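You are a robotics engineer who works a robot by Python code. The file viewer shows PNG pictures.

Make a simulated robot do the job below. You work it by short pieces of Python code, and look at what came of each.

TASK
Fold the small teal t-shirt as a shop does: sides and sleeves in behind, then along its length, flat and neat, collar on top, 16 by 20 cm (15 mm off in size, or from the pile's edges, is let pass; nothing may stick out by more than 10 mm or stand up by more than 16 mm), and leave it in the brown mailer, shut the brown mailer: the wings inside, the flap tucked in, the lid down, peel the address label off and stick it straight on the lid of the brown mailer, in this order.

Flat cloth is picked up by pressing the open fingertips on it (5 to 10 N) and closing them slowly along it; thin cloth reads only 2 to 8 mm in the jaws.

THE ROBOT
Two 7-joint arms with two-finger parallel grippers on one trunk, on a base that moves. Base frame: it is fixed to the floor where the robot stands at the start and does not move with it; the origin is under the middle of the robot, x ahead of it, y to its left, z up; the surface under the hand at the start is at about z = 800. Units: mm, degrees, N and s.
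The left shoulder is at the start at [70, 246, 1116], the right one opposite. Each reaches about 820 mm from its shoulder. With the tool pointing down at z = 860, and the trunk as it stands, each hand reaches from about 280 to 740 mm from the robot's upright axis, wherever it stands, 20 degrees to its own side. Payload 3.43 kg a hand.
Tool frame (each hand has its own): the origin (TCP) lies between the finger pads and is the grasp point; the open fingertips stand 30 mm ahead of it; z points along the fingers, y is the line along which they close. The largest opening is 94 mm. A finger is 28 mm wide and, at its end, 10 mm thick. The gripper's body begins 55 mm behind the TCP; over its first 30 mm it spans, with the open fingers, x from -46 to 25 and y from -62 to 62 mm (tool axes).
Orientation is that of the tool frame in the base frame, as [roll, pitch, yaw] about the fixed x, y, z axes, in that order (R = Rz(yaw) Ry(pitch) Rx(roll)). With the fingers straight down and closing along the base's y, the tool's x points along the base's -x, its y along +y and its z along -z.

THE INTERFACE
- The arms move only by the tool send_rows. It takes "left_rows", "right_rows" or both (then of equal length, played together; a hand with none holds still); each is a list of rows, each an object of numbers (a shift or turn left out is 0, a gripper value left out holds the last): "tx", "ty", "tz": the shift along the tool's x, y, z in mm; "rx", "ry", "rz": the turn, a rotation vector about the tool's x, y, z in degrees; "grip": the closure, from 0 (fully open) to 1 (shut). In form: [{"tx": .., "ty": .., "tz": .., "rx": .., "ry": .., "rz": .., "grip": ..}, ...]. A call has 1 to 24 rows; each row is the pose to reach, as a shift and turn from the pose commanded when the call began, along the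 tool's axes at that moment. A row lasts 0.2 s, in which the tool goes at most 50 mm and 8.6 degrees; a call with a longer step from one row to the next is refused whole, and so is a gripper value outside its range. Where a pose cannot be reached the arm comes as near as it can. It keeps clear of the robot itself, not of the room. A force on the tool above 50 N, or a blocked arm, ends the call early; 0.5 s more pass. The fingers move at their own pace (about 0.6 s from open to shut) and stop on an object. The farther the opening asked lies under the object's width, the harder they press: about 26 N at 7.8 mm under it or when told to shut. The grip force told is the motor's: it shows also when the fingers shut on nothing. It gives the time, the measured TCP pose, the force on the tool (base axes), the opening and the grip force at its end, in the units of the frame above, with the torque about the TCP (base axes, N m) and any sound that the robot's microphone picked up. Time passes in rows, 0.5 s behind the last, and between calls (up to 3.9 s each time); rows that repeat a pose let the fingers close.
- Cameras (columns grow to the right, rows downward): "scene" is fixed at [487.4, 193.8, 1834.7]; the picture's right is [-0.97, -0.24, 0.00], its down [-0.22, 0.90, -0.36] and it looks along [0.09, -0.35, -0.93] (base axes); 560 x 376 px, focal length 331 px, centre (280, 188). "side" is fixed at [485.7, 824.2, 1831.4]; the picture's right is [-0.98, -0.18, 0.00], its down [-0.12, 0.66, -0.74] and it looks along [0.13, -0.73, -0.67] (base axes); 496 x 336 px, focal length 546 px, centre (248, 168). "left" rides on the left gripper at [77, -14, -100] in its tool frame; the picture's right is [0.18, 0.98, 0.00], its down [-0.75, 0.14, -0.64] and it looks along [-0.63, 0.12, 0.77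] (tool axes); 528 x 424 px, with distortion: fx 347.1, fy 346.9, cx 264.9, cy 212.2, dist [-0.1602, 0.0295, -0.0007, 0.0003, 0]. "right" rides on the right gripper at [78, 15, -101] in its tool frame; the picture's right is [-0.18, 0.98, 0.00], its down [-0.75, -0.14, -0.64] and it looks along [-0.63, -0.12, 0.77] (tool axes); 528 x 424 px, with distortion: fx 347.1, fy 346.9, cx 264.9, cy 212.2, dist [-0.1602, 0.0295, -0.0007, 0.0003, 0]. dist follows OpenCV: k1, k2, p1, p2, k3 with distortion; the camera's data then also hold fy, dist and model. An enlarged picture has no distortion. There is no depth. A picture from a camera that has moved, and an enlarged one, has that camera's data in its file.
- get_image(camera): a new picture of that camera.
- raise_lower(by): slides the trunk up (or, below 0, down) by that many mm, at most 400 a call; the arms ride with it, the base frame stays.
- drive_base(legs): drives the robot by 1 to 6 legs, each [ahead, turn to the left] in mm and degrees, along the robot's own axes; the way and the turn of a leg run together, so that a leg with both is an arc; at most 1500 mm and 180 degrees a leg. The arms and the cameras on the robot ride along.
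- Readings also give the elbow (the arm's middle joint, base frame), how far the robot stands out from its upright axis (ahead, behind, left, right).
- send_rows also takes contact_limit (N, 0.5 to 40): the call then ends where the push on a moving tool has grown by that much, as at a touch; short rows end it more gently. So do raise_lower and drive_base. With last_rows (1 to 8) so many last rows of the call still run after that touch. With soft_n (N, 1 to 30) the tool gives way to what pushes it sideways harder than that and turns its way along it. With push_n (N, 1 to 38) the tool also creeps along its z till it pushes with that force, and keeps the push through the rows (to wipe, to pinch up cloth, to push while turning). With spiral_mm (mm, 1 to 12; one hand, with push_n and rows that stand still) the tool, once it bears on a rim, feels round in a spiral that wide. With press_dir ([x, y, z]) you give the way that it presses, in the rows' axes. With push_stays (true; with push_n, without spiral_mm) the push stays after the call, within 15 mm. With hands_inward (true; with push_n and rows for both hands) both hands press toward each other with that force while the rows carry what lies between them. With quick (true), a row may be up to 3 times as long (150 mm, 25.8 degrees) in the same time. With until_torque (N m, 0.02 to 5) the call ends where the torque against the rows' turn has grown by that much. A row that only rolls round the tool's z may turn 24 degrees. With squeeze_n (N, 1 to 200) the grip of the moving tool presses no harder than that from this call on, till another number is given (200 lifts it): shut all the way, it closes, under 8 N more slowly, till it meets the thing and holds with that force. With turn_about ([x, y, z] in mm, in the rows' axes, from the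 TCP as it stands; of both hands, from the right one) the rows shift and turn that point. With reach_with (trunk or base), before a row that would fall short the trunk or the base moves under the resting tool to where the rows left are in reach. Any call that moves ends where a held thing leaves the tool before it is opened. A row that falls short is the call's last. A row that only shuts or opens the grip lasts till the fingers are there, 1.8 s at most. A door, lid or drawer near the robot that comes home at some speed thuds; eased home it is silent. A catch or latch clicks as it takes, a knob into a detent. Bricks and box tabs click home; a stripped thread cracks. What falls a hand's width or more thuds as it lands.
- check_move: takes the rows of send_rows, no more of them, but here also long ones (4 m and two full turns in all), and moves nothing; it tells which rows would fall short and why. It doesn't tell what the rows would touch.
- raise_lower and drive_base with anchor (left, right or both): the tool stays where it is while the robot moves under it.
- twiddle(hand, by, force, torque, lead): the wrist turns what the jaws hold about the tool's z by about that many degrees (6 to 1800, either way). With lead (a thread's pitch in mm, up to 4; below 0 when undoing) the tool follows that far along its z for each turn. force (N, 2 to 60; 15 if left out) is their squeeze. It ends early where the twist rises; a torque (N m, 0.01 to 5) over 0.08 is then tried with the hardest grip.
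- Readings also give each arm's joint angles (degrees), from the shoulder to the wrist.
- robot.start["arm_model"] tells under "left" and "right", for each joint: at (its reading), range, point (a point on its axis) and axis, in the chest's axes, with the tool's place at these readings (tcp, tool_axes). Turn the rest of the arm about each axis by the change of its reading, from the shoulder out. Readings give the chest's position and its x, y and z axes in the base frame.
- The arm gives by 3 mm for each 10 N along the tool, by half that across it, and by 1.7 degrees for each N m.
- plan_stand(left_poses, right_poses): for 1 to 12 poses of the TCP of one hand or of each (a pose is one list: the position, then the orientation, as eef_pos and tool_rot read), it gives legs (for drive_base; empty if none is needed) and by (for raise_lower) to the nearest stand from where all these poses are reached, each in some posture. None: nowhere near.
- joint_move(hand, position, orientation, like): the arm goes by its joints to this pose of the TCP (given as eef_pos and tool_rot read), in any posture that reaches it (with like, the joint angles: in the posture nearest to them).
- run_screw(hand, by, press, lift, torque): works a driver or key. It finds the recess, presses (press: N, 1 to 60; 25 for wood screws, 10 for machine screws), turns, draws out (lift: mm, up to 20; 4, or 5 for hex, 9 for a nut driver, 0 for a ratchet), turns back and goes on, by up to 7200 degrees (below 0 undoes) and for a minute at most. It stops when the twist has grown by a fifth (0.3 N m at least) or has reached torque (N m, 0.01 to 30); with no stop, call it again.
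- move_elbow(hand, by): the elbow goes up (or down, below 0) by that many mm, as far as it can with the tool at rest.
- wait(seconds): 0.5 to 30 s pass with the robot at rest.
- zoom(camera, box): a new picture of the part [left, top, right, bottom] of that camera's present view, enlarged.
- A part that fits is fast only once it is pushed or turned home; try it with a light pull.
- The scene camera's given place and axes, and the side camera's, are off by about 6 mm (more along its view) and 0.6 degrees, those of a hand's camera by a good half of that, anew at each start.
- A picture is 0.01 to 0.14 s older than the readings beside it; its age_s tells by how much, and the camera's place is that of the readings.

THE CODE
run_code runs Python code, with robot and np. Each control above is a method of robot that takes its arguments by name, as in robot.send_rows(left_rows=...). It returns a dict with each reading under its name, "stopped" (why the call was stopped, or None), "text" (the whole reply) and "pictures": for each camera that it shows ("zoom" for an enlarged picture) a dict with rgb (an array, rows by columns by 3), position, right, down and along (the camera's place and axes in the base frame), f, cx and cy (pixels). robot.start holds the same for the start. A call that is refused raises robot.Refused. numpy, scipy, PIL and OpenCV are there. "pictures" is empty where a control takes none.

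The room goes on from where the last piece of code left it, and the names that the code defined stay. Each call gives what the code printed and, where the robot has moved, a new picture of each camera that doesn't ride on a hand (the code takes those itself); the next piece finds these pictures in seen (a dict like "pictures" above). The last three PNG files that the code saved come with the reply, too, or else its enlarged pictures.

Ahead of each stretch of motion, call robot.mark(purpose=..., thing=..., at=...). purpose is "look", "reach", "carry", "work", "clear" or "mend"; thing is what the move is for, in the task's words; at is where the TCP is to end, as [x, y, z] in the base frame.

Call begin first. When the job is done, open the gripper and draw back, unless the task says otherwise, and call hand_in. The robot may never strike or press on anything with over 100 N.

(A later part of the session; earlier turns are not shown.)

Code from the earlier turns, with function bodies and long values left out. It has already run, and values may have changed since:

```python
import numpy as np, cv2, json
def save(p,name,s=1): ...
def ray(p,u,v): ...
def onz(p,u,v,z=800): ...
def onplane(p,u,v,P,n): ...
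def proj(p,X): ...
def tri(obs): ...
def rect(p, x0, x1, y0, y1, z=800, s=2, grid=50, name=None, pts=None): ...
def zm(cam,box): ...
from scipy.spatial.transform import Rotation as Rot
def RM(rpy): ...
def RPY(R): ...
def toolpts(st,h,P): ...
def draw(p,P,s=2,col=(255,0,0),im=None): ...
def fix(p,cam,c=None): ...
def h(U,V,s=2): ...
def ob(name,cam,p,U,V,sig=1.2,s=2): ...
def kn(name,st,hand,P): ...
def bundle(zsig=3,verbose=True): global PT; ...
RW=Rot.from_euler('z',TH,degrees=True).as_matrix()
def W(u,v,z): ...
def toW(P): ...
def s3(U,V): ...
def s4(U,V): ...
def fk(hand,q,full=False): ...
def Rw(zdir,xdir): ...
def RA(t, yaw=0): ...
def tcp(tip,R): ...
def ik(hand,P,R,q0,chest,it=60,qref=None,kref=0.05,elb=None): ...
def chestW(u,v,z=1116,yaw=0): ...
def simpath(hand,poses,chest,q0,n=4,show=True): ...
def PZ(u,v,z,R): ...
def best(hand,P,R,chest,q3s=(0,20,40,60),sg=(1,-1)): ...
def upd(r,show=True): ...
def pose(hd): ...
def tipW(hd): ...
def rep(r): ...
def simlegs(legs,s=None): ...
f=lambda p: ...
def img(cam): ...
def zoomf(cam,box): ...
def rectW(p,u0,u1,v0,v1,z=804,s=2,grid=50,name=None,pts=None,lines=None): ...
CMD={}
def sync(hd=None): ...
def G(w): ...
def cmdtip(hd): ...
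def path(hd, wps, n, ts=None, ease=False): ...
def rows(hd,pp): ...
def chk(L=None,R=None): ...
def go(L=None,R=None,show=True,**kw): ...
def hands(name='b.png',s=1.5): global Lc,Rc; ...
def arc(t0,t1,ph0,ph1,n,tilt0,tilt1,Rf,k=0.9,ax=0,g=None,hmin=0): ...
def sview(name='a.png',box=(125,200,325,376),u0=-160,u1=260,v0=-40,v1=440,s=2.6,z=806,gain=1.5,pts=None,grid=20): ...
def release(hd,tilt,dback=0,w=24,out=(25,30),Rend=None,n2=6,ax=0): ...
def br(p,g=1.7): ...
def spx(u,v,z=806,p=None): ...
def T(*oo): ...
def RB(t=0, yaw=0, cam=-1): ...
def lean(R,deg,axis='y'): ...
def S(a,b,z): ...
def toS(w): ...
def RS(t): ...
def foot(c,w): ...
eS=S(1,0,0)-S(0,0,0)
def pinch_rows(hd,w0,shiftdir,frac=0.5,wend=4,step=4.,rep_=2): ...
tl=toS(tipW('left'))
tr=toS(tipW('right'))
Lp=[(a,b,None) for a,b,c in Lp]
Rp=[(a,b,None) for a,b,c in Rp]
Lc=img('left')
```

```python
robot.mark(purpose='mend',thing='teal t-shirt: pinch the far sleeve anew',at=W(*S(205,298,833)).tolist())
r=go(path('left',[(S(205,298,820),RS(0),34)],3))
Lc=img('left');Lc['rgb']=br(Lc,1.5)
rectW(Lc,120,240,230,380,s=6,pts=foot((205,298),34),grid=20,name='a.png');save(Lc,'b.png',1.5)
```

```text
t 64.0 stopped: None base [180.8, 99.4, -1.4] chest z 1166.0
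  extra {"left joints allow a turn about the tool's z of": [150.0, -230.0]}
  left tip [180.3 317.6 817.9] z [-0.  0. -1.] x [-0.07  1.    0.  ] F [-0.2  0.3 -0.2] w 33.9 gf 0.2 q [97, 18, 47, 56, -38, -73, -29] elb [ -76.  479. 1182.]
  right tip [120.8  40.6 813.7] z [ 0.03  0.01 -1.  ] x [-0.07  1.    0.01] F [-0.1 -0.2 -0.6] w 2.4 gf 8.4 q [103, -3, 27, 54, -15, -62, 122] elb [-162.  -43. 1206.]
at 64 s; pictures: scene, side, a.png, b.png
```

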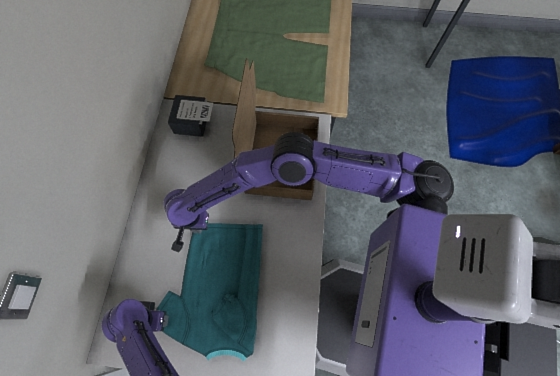

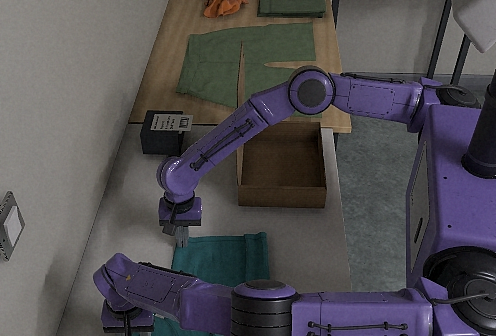

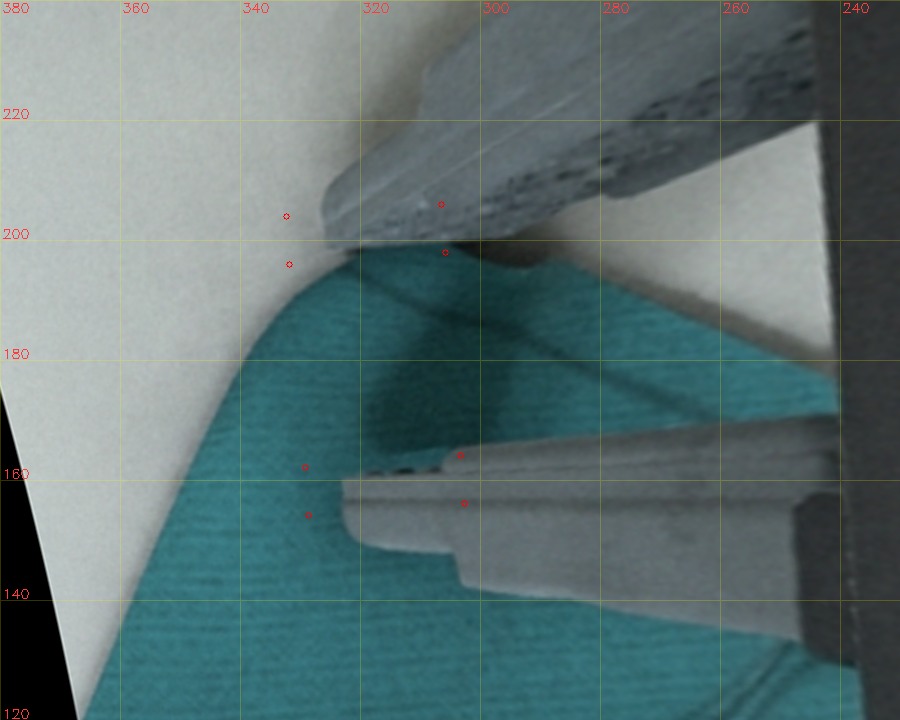

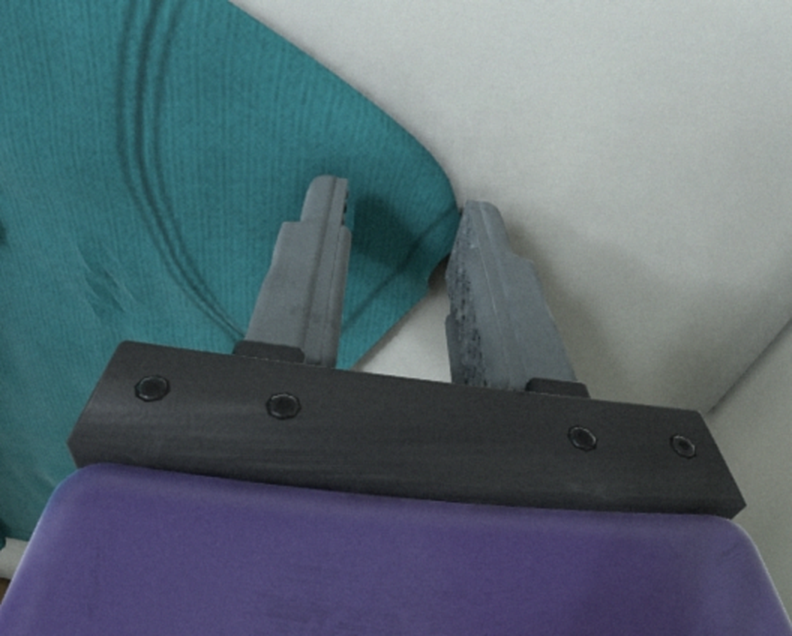

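```python
Lp=path('left',[(S(200.5,294,812),RS(0),34),(S(200.5,294,806),RS(0),34)],3); Lp+=[Lp[-1]]*5
r=go(Lp,push_n=8)
CMD['left']=(CMD['left'][0],RS(0))
def pinch_rows(hd,w0,shiftdir,frac=0.5,wend=4,step=4.,rep_=2):
    ws=[];w_=w0
    while w_-step>=9: w_-=step;ws+=[w_]*rep_
    ws+=[0.]*4
    t0=cmdtip(hd);R=CMD[hd][1];out=[]
    eff=np.maximum(ws,wend);sm=np.convolve(np.r_[w0,eff,eff[-1]],[0.15,0.35,0.5],'valid')
    for w_,e in zip(ws,sm): out.append((t0+np.array(shiftdir,float)*frac*(w0-e),R,G(w_)))
    return out
r=go(pinch_rows('left',34,-eS),push_n=8)
save(np.hstack([br(zm('left',[120,20,420,280]),1.5),br(zm('right',[100,20,400,280]),1.5)]),'b.png',1.5)
Sx=sview(box=(130,200,300,372),u0=-140,u1=250,s=2.4);
```

```text
t 65.8 stopped: None base [180.8, 99.4, -1.4] chest z 1166.0
  extra {'left_mean force': [0.39, 1.69, 12.07], 'right_mean force': [0.22, -0.23, -0.16], "left joints allow a turn about the tool's z of": [150.0, -230.0]}
  left tip [176.5 314.  802.7] z [ 0.  0. -1.] x [-0.07  1.    0.  ] F [0.8 1.3 7.7] w 33.7 gf 0.2 q [96, 17, 46, 55, -38, -71, -29] elb [ -76.  474. 1174.]
  right tip [119.9  40.8 814.7] z [ 0.03  0.01 -1.  ] x [-0.07  1.    0.01] F [ 0.  -0.5  0. ] w 2.4 gf 8.3 q [103, -3, 27, 55, -15, -62, 122] elb [-162.  -43. 1207.]
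t 69.1 stopped: None base [180.8, 99.4, -1.4] chest z 1166.1
  extra {'left_mean force': [1.78, 0.86, 8.93], 'right_mean force': [-0.18, -0.34, -0.08], "left joints allow a turn about the tool's z of": [150.0, -230.0]}
  left tip [162.  312.5 802.8] z [ 0.    0.01 -1.  ] x [-0.07  1.    0.01] F [2.  0.6 8.3] w 4.3 gf 25.8 q [98, 18, 44, 61, -40, -68, -26] elb [ -77.  482. 1186.]
  right tip [120.1  40.7 814.9] z [ 0.03  0.01 -1.  ] x [-0.07  1.    0.01] F [-0.1  0.   0.1] w 2.4 gf 8.4 q [103, -3, 27, 55, -15, -62, 122] elb [-162.  -43. 1207.]
at 69 s; pictures: scene, side, b.png, a.png
```

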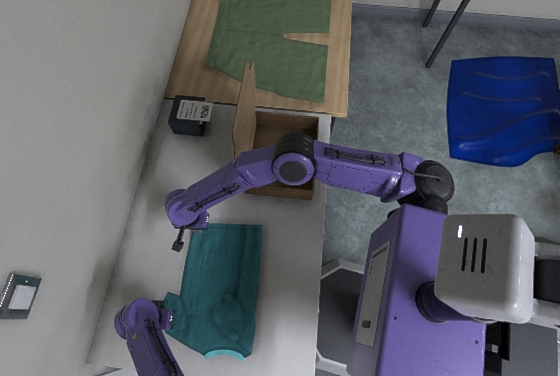

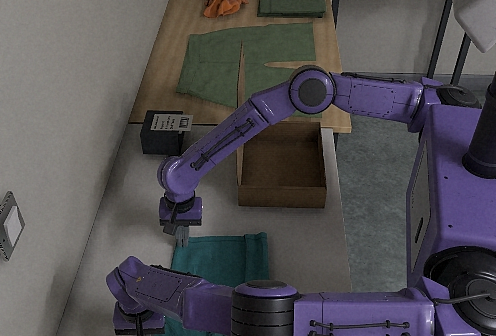

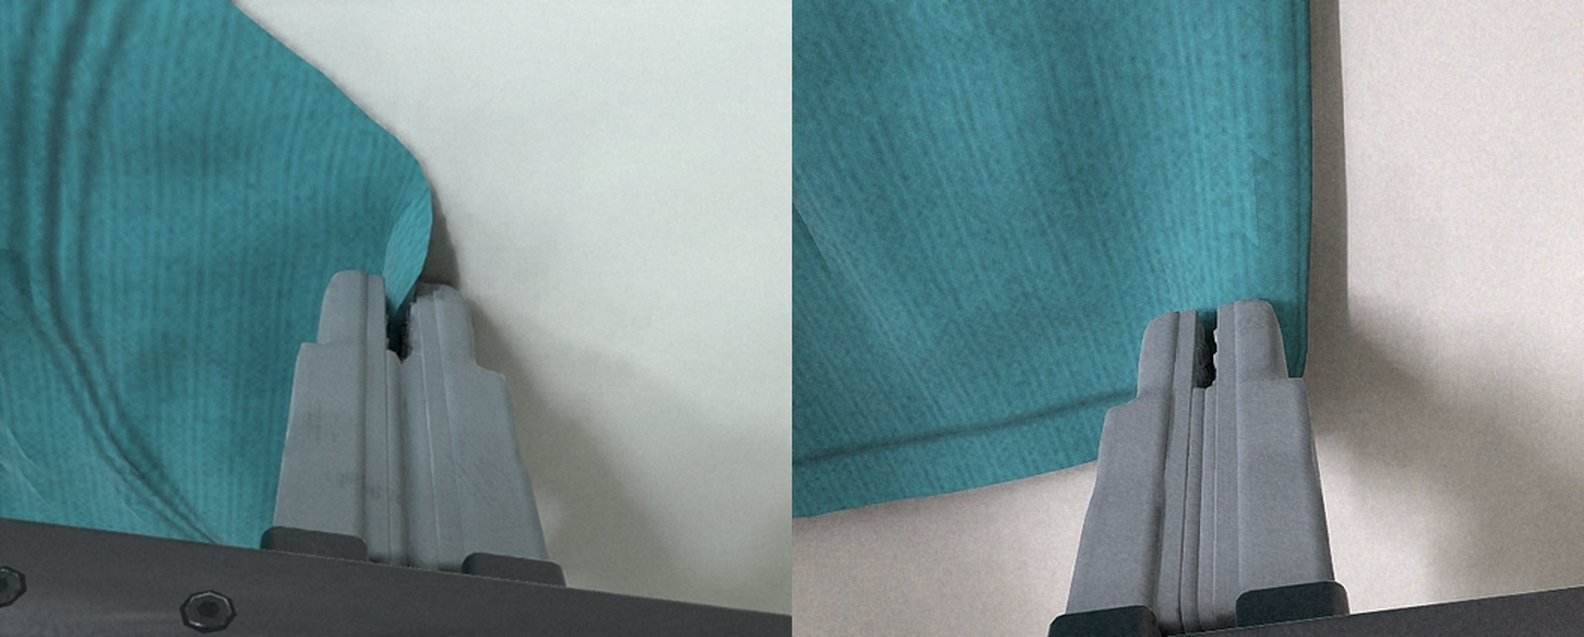

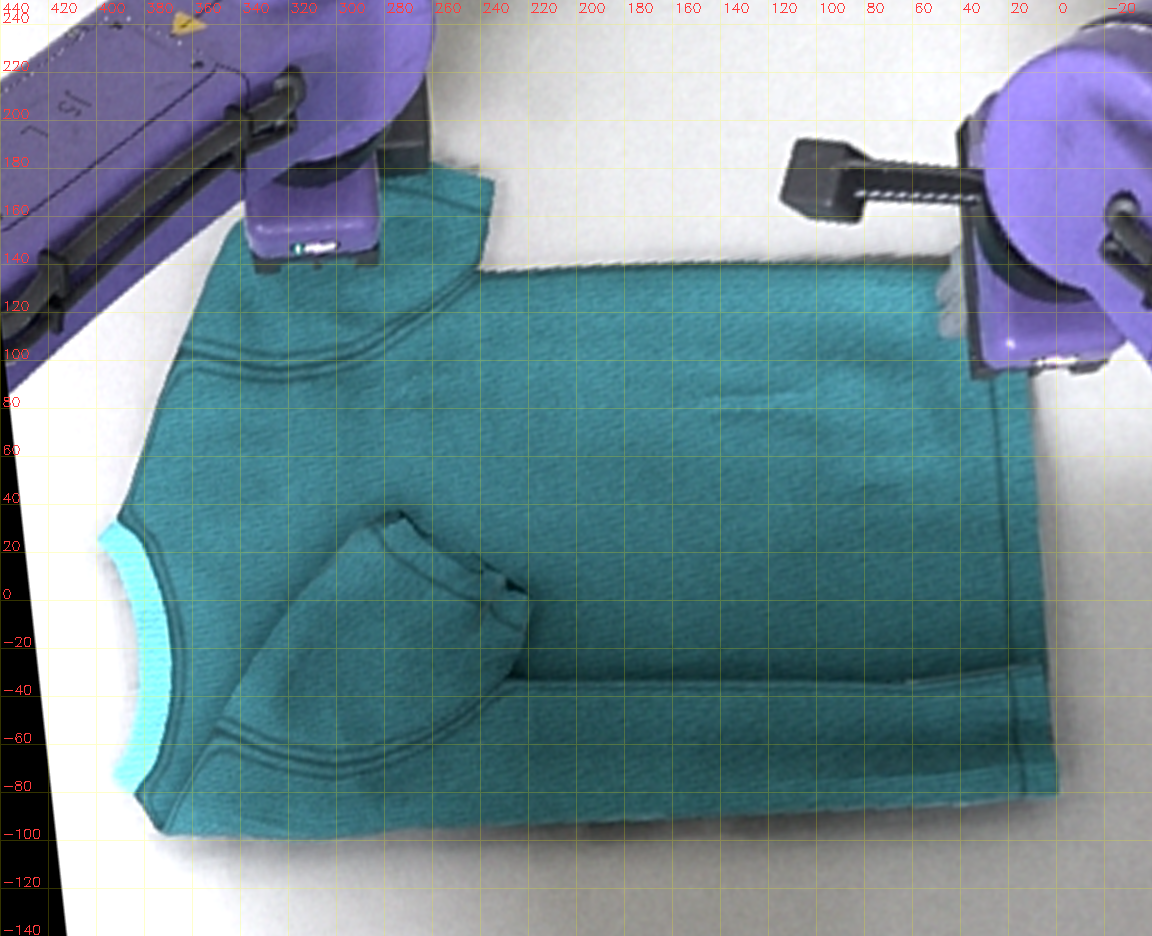

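```python
SA=3.0;SO=np.array([1.,5.,0]);eS=S(1,0,0)-S(0,0,0)
robot.mark(purpose='work',thing='teal t-shirt: fold the far side and sleeve in',at=W(-35,306,850).tolist())
LA=((162,312.5,802.8),(-12,306,828));RAa=((120,40.7,814.8),(44,37,819))
Lp=arc(*LA,0,180,22,0,38,RS,k=0.92);Rp=arc(*RAa,0,180,22,2,38,RS,k=0.78)
if chk(Lp,Rp): r=go(Lp,Rp)
hands()
Sx=sview(box=(165,205,295,368),u0=-130,u1=160);
```

```text
every row is in reach
t 74.9 stopped: None base [180.8, 99.4, -1.4] chest z 1166.4
  extra {"left joints allow a turn about the tool's z of": [90.0, -120.0], "right joints allow a turn about the tool's z of": [260.0, -10.0]}
  left tip [-12.1 306.8 827. ] z [ 0.61  0.03 -0.79] x [-0.05  1.    0.  ] F [ 2.5 -1.9 -0.4] w 4.1 gf 26.4 q [123, 9, 27, 130, -120, -65, 79] elb [-109.  446. 1300.]
  right tip [ 43.   37.5 818. ] z [ 0.61  0.03 -0.79] x [-0.05  1.    0.01] F [-1.6 -2.   0.6] w 2.2 gf 8.1 q [127, -16, 11, 112, 0, 28, 82] elb [-199.   17. 1309.]
at 75 s; pictures: scene, side, b.png, a.png
```

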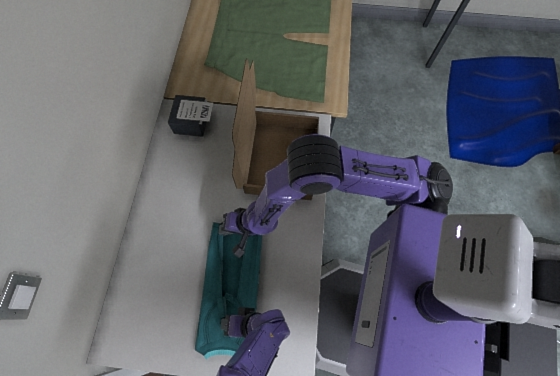

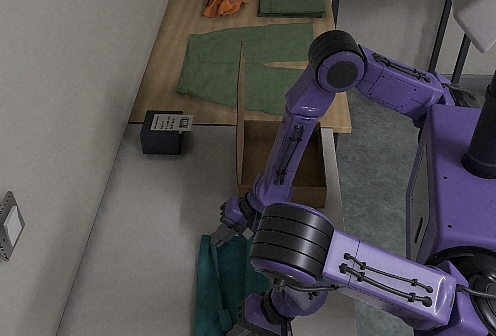

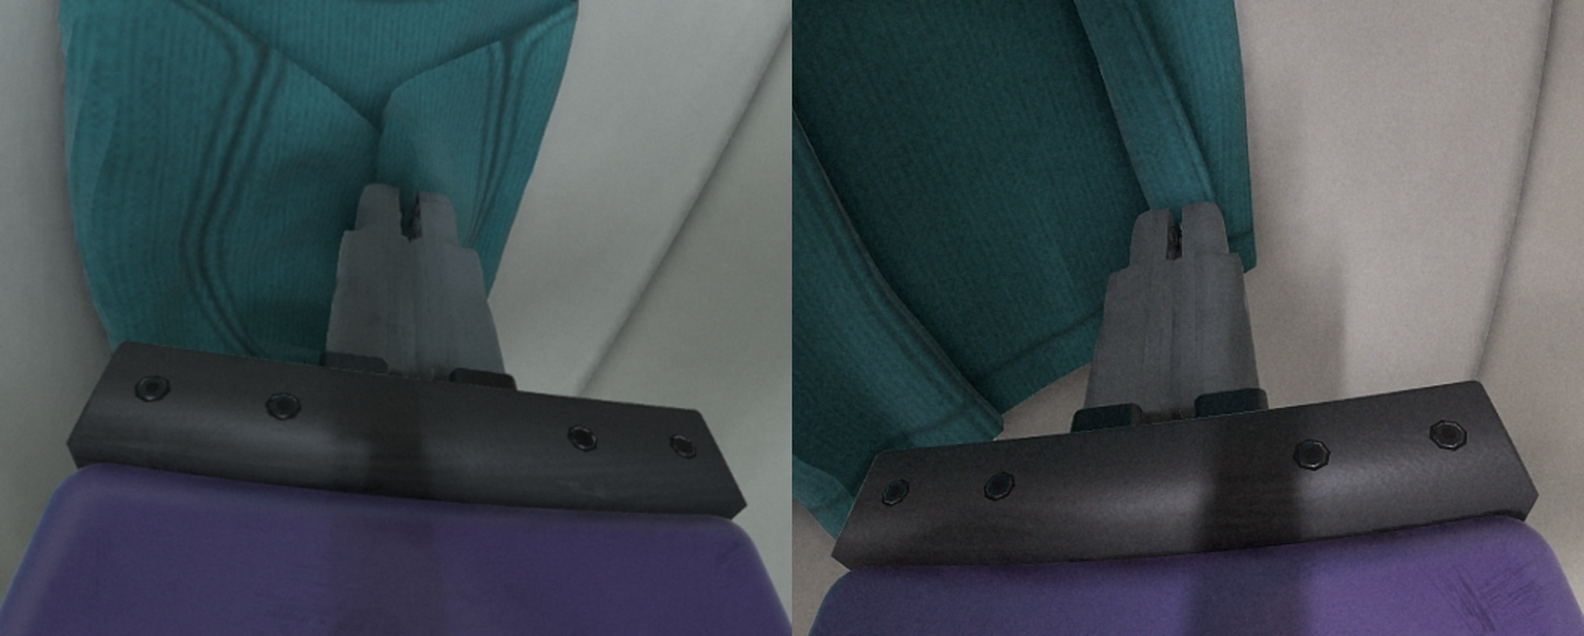

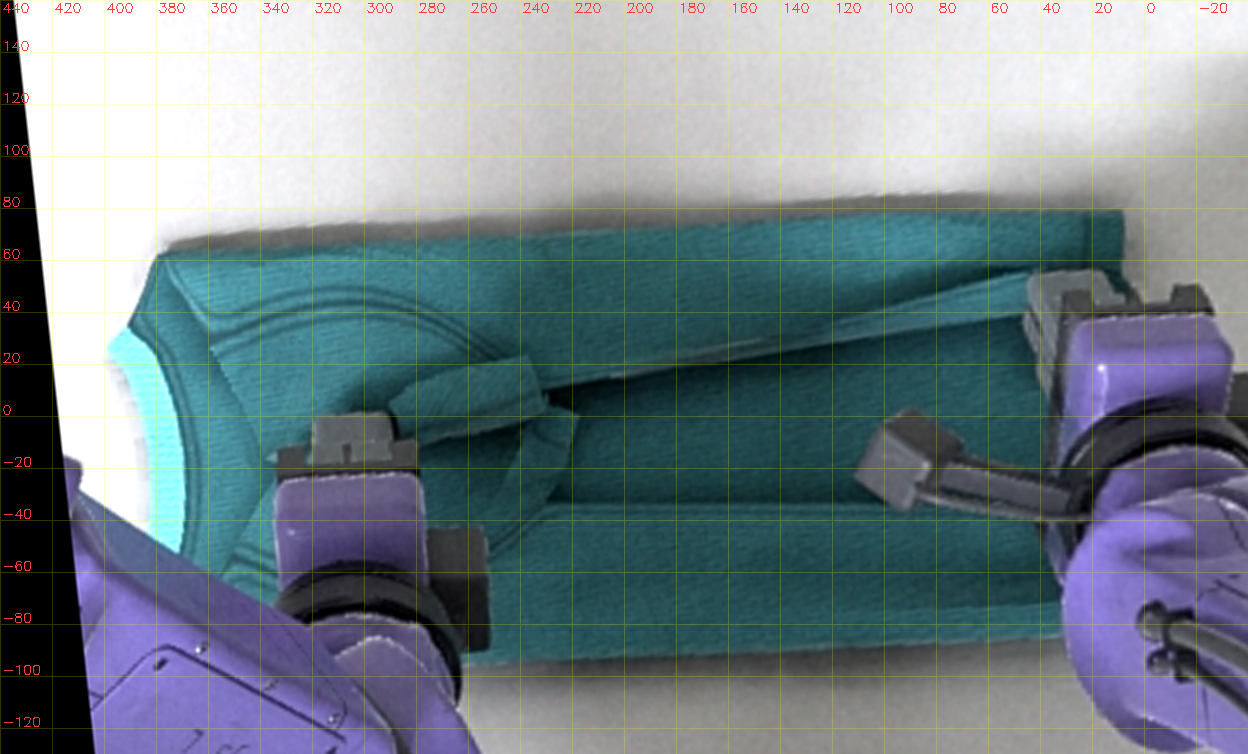

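```python
robot.mark(purpose='clear',thing='teal t-shirt, far flap',at=W(-35,306,890).tolist())
Lp=release('left',38,dback=-4,out=(22,32),Rend=RB(0,-55));Rp=release('right',38,dback=-3,w=22,out=(22,24),Rend=RS(8))
Lp=release('left',38,dback=-4,out=(22,32),Rend=RS(5))
if chk(Lp,Rp): r=go(Lp,Rp)
hands()
Sx=sview(box=(165,205,295,368),u0=-130,u1=160);
```

```text
every row is in reach
t 77.5 stopped: None base [180.8, 99.4, -1.4] chest z 1166.2
  extra {"left joints allow a turn about the tool's z of": [190.0, -210.0], "right joints allow a turn about the tool's z of": [10.0, -330.0]}
  left tip [-30.8 306.6 865.7] z [ 0.08  0.   -1.  ] x [-0.05  1.    0.  ] F [-0.2  0.   0.1] w 24.1 gf 0.0 q [132, 22, 30, 121, -60, -46, 6] elb [-134.  517. 1332.]
  right tip [ 25.8  36.5 847.5] z [ 0.14  0.01 -0.99] x [-0.05  1.    0.01] F [-0.1 -1.2 -0.4] w 22.3 gf 0.0 q [132, -17, 9, 97, 16, -29, 96] elb [-213.   24. 1329.]
at 78 s; pictures: scene, side, b.png, a.png
```

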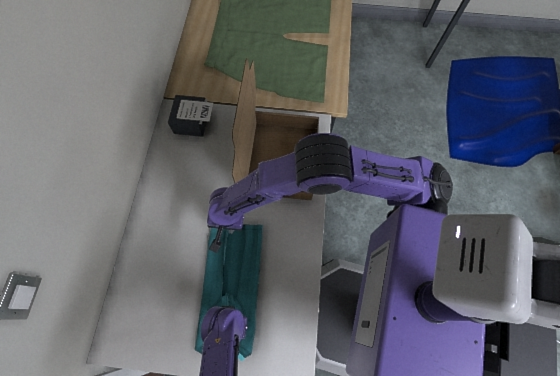

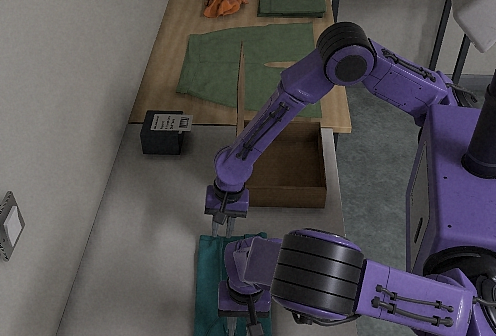

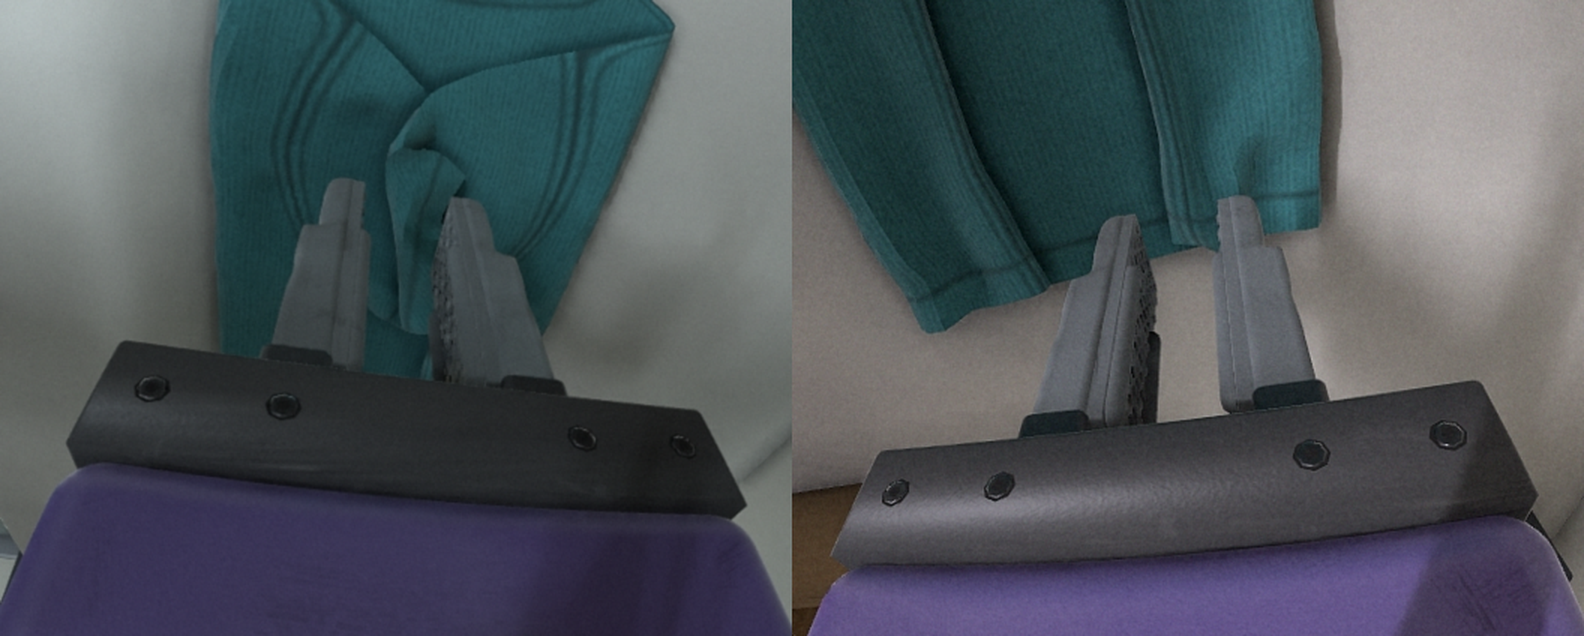

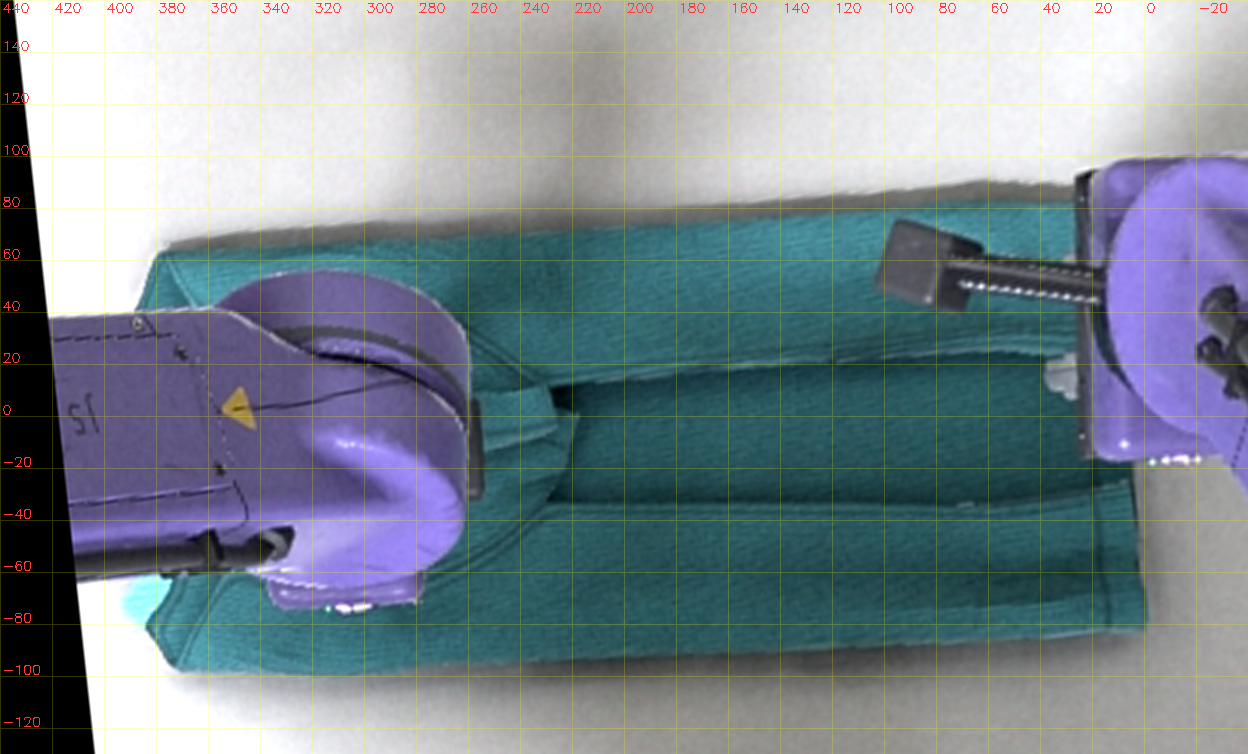

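```python
robot.mark(purpose='work',thing='teal t-shirt: stroke the far sleeve flat',at=W(-68,272,850).tolist())
RBs=RB(0,SA)
Lp=path('left',[((20,288,862),RB(0,-35),34),((42,278,845),RBs,34),((40,278,823),RBs,34)],14,ts=[6,11,13.5])
if chk(Lp): r=go(Lp)
hands()
Lp=path('left',[((5,278,821),None,36),((-30,277,820),None,40),((-72,274,821),None,46)],14)
r=go(Lp)
hands('c.png')
Sx=sview(box=(165,205,295,368),u0=-130,u1=160);
```

```text
every row is in reach
t 80.8 stopped: None base [180.8, 99.4, -1.4] chest z 1166.6
  extra {"left joints allow a turn about the tool's z of": [270.0, -130.0]}
  left tip [ 39.2 278.9 822.3] z [-0. -0. -1.] x [-1.   -0.05  0.  ] F [-0.3  0.2  0. ] w 32.1 gf 0.1 q [123, 4, 21, 96, -26, -41, 63] elb [-111.  428. 1303.]
  right tip [ 26.1  36.7 847.3] z [ 0.14  0.01 -0.99] x [-0.05  1.    0.01] F [-0.7 -0.8 -0.2] w 22.3 gf 0.0 q [132, -17, 9, 97, 16, -29, 96] elb [-213.   24. 1329.]
t 84.4 stopped: None base [180.8, 99.4, -1.4] chest z 1166.5
  extra {"left joints allow a turn about the tool's z of": [280.0, -80.0]}
  left tip [-72.9 274.9 820.6] z [-0.01 -0.   -1.  ] x [-1.   -0.05  0.01] F [ 0.1  0.8 -0.9] w 47.0 gf 0.1 q [134, -5, 21, 119, -29, -23, 70] elb [-150.  387. 1347.]
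  right tip [ 26.   36.5 847.3] z [ 0.14  0.01 -0.99] x [-0.05  1.    0.01] F [-0.5 -0.6 -0.2] w 22.3 gf 0.1 q [132, -17, 9, 97, 16, -29, 96] elb [-213.   24. 1329.]
at 84 s; pictures: scene, side, b.png, c.png, a.png
```

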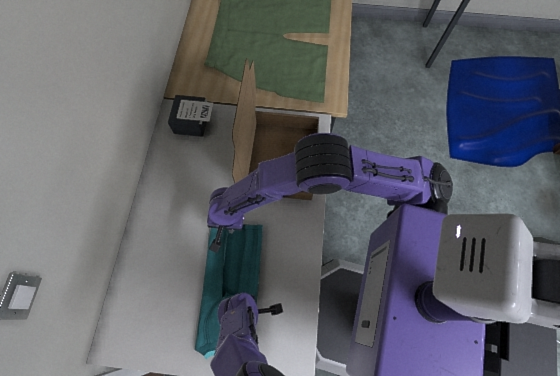

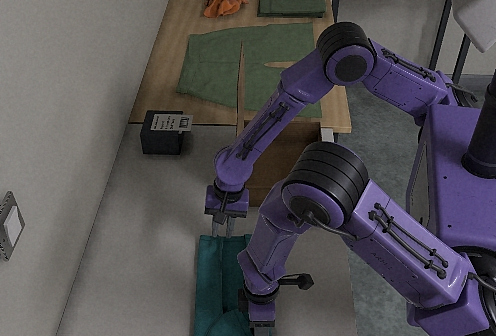

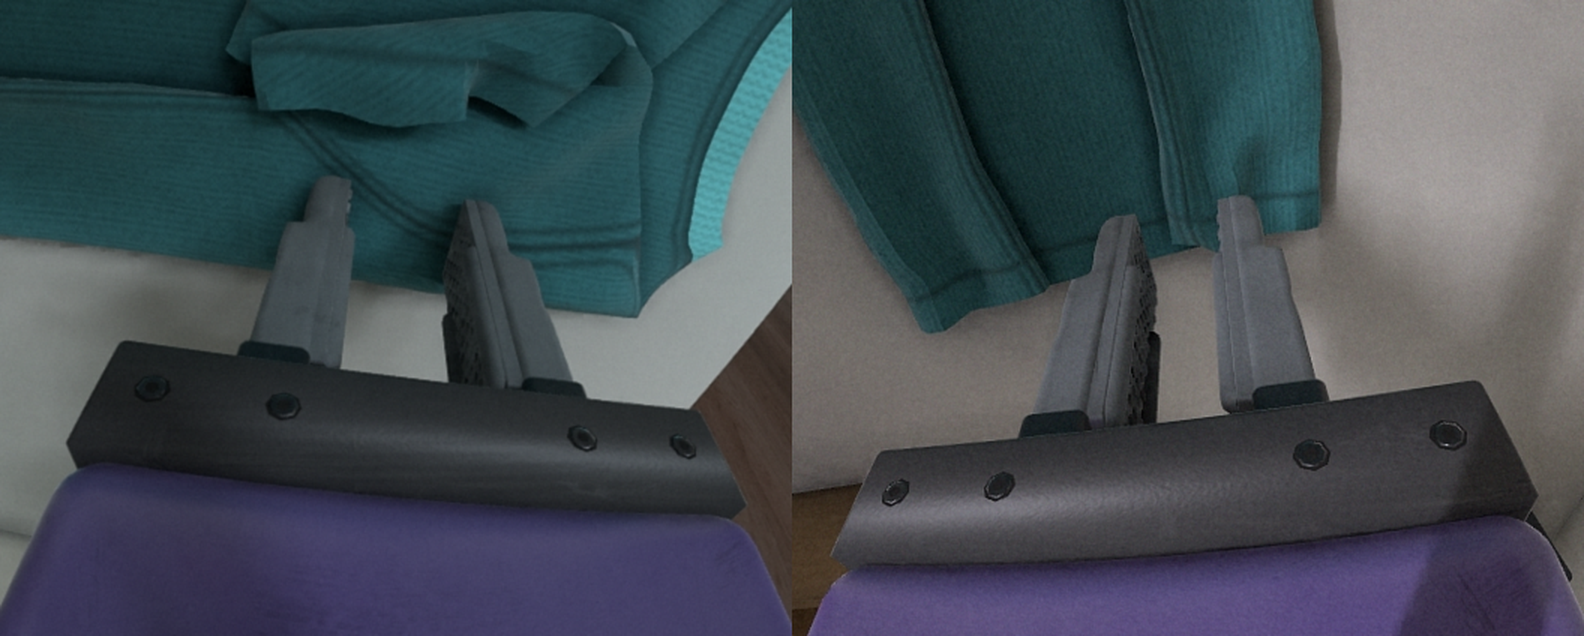

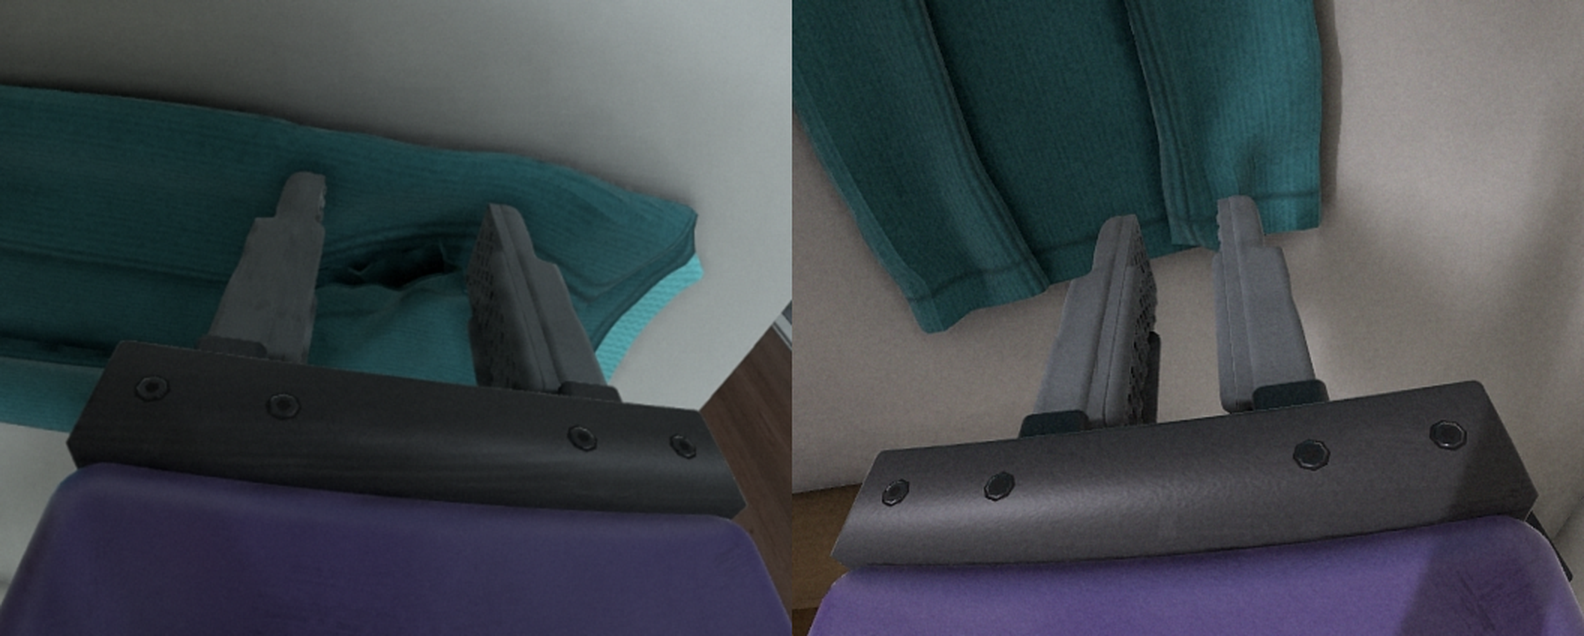

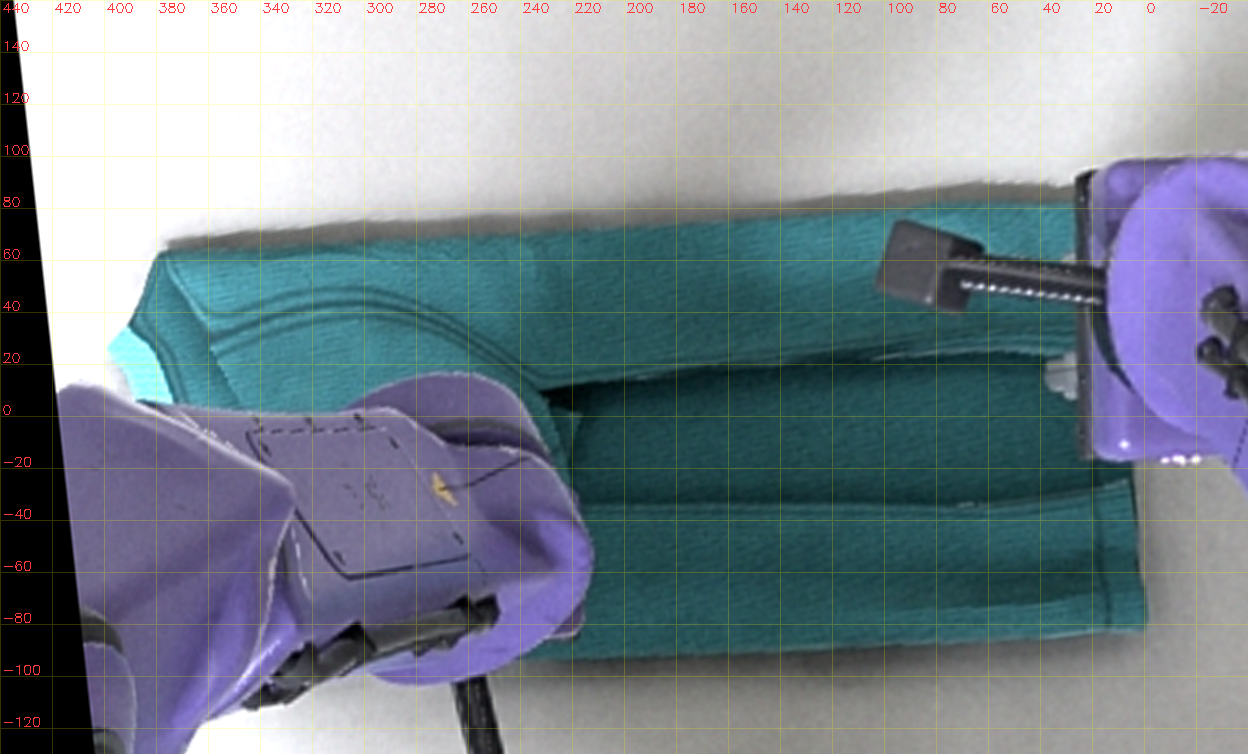

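```python
def RL(cam,t=0,ln=5,yaw=None):
    # closing along b; camera to cam*a; t>0: fingers point to +v; ln: hand leans toward its camera side
    yaw=SA if yaw is None else yaw
    R=Rw([0,0,-1],[cam,0,0])
    R=Rot.from_rotvec(RW@np.array([0,1,0])*np.radians(cam*ln)).as_matrix()@R
    R=Rot.from_rotvec(RW@np.array([1,0,0])*np.radians(t)).as_matrix()@R
    return Rot.from_euler('z',yaw,degrees=True).as_matrix()@R
print((RW.T@RL(1,30))[:,2],(RW.T@RL(-1,30))[:,2])
robot.mark(purpose='reach',thing='teal t-shirt, the shoulder corners',at=W(*S(64,342,840)).tolist())
Lp=path('left',[((-62,290,862),RB(0,-15),44),((20,350,885),RA(0,SA),42),(S(66,342,868),RL(1),41)],24,ts=[3,12.5,24])
Rp=path('right',[((0,70,880),RA(0,15),30),((-90,200,895),RB(0,-20),40),(S(-64,340,868),RL(-1),41)],24,ts=[4,15,24])
if chk(Lp,Rp): r=go(Lp,Rp)
hands()
```

```text
[-0.1131047   0.49285334 -0.86272992] [ 0.0609679   0.5019761  -0.86272992]
every row is in reach
t 89.8 stopped: None base [180.8, 99.4, -1.4] chest z 1166.1
  extra {"left joints allow a turn about the tool's z of": [80.0, -340.0], "right joints allow a turn about the tool's z of": [0.0, -290.0]}
  left tip [ 48.3 351.  867.1] z [-0.1  -0.01 -1.  ] x [ 0.99  0.05 -0.1 ] F [-0.3  0.2 -0.5] w 41.2 gf 0.0 q [111, 41, 50, 98, -49, -78, -100] elb [-116.  592. 1232.]
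  right tip [-80.2 341.9 868.3] z [ 0.08  0.01 -1.  ] x [-1.   -0.05 -0.08] F [-0.  -1.  -0.2] w 39.2 gf 0.1 q [112, -21, 60, 82, -47, -67, 97] elb [-183.   58. 1249.]
at 90 s; pictures: scene, side, b.png
```

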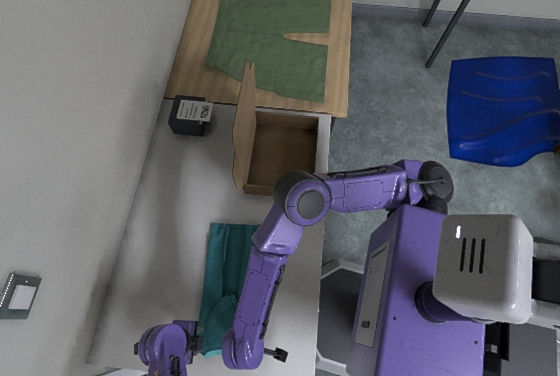

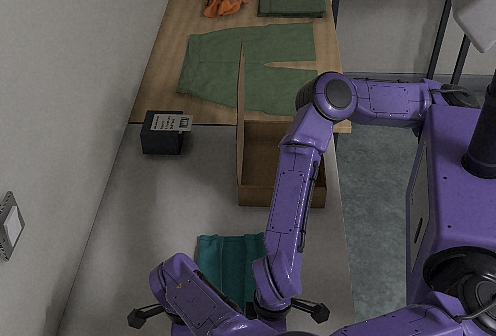

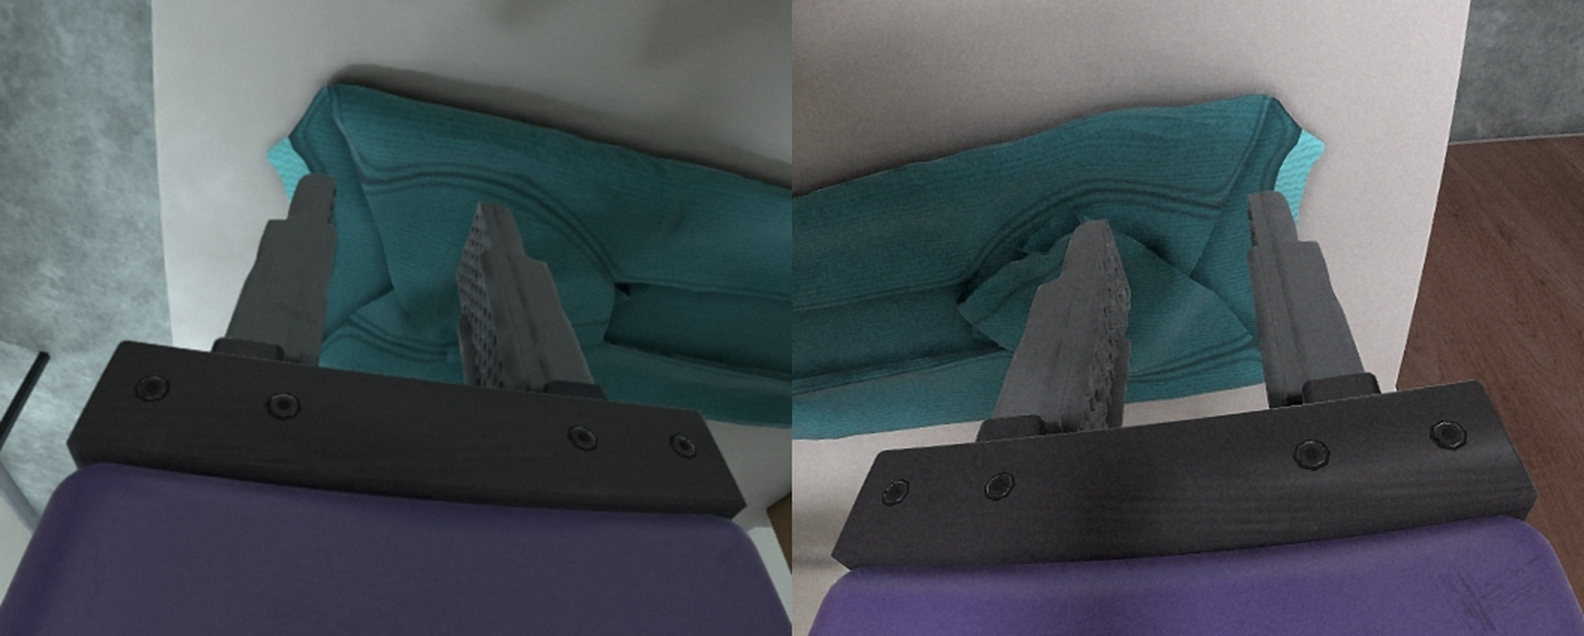

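```python
def footb(c,w): return [S(c[0]+e,c[1]+s*(w/2+d),803) for s in(-1,1) for d in(0,8) for e in(-13,13)]
for p in(Lc,Rc): p['rgb']=br(p,1.6)
pts=footb((65,342),41)+footb((-64,340),41)
a=rectW(Lc,-120,90,240,410,s=4.4,z=808,pts=pts,grid=20);b=rectW(Rc,-120,90,240,410,s=4.4,z=808,pts=pts,grid=20)
save(np.hstack([a,b]),'a.png')
Sx=sview(box=(165,205,295,368),u0=-130,u1=130,name='b.png');
```

```text
at 90 s; pictures: a.png, b.png
```

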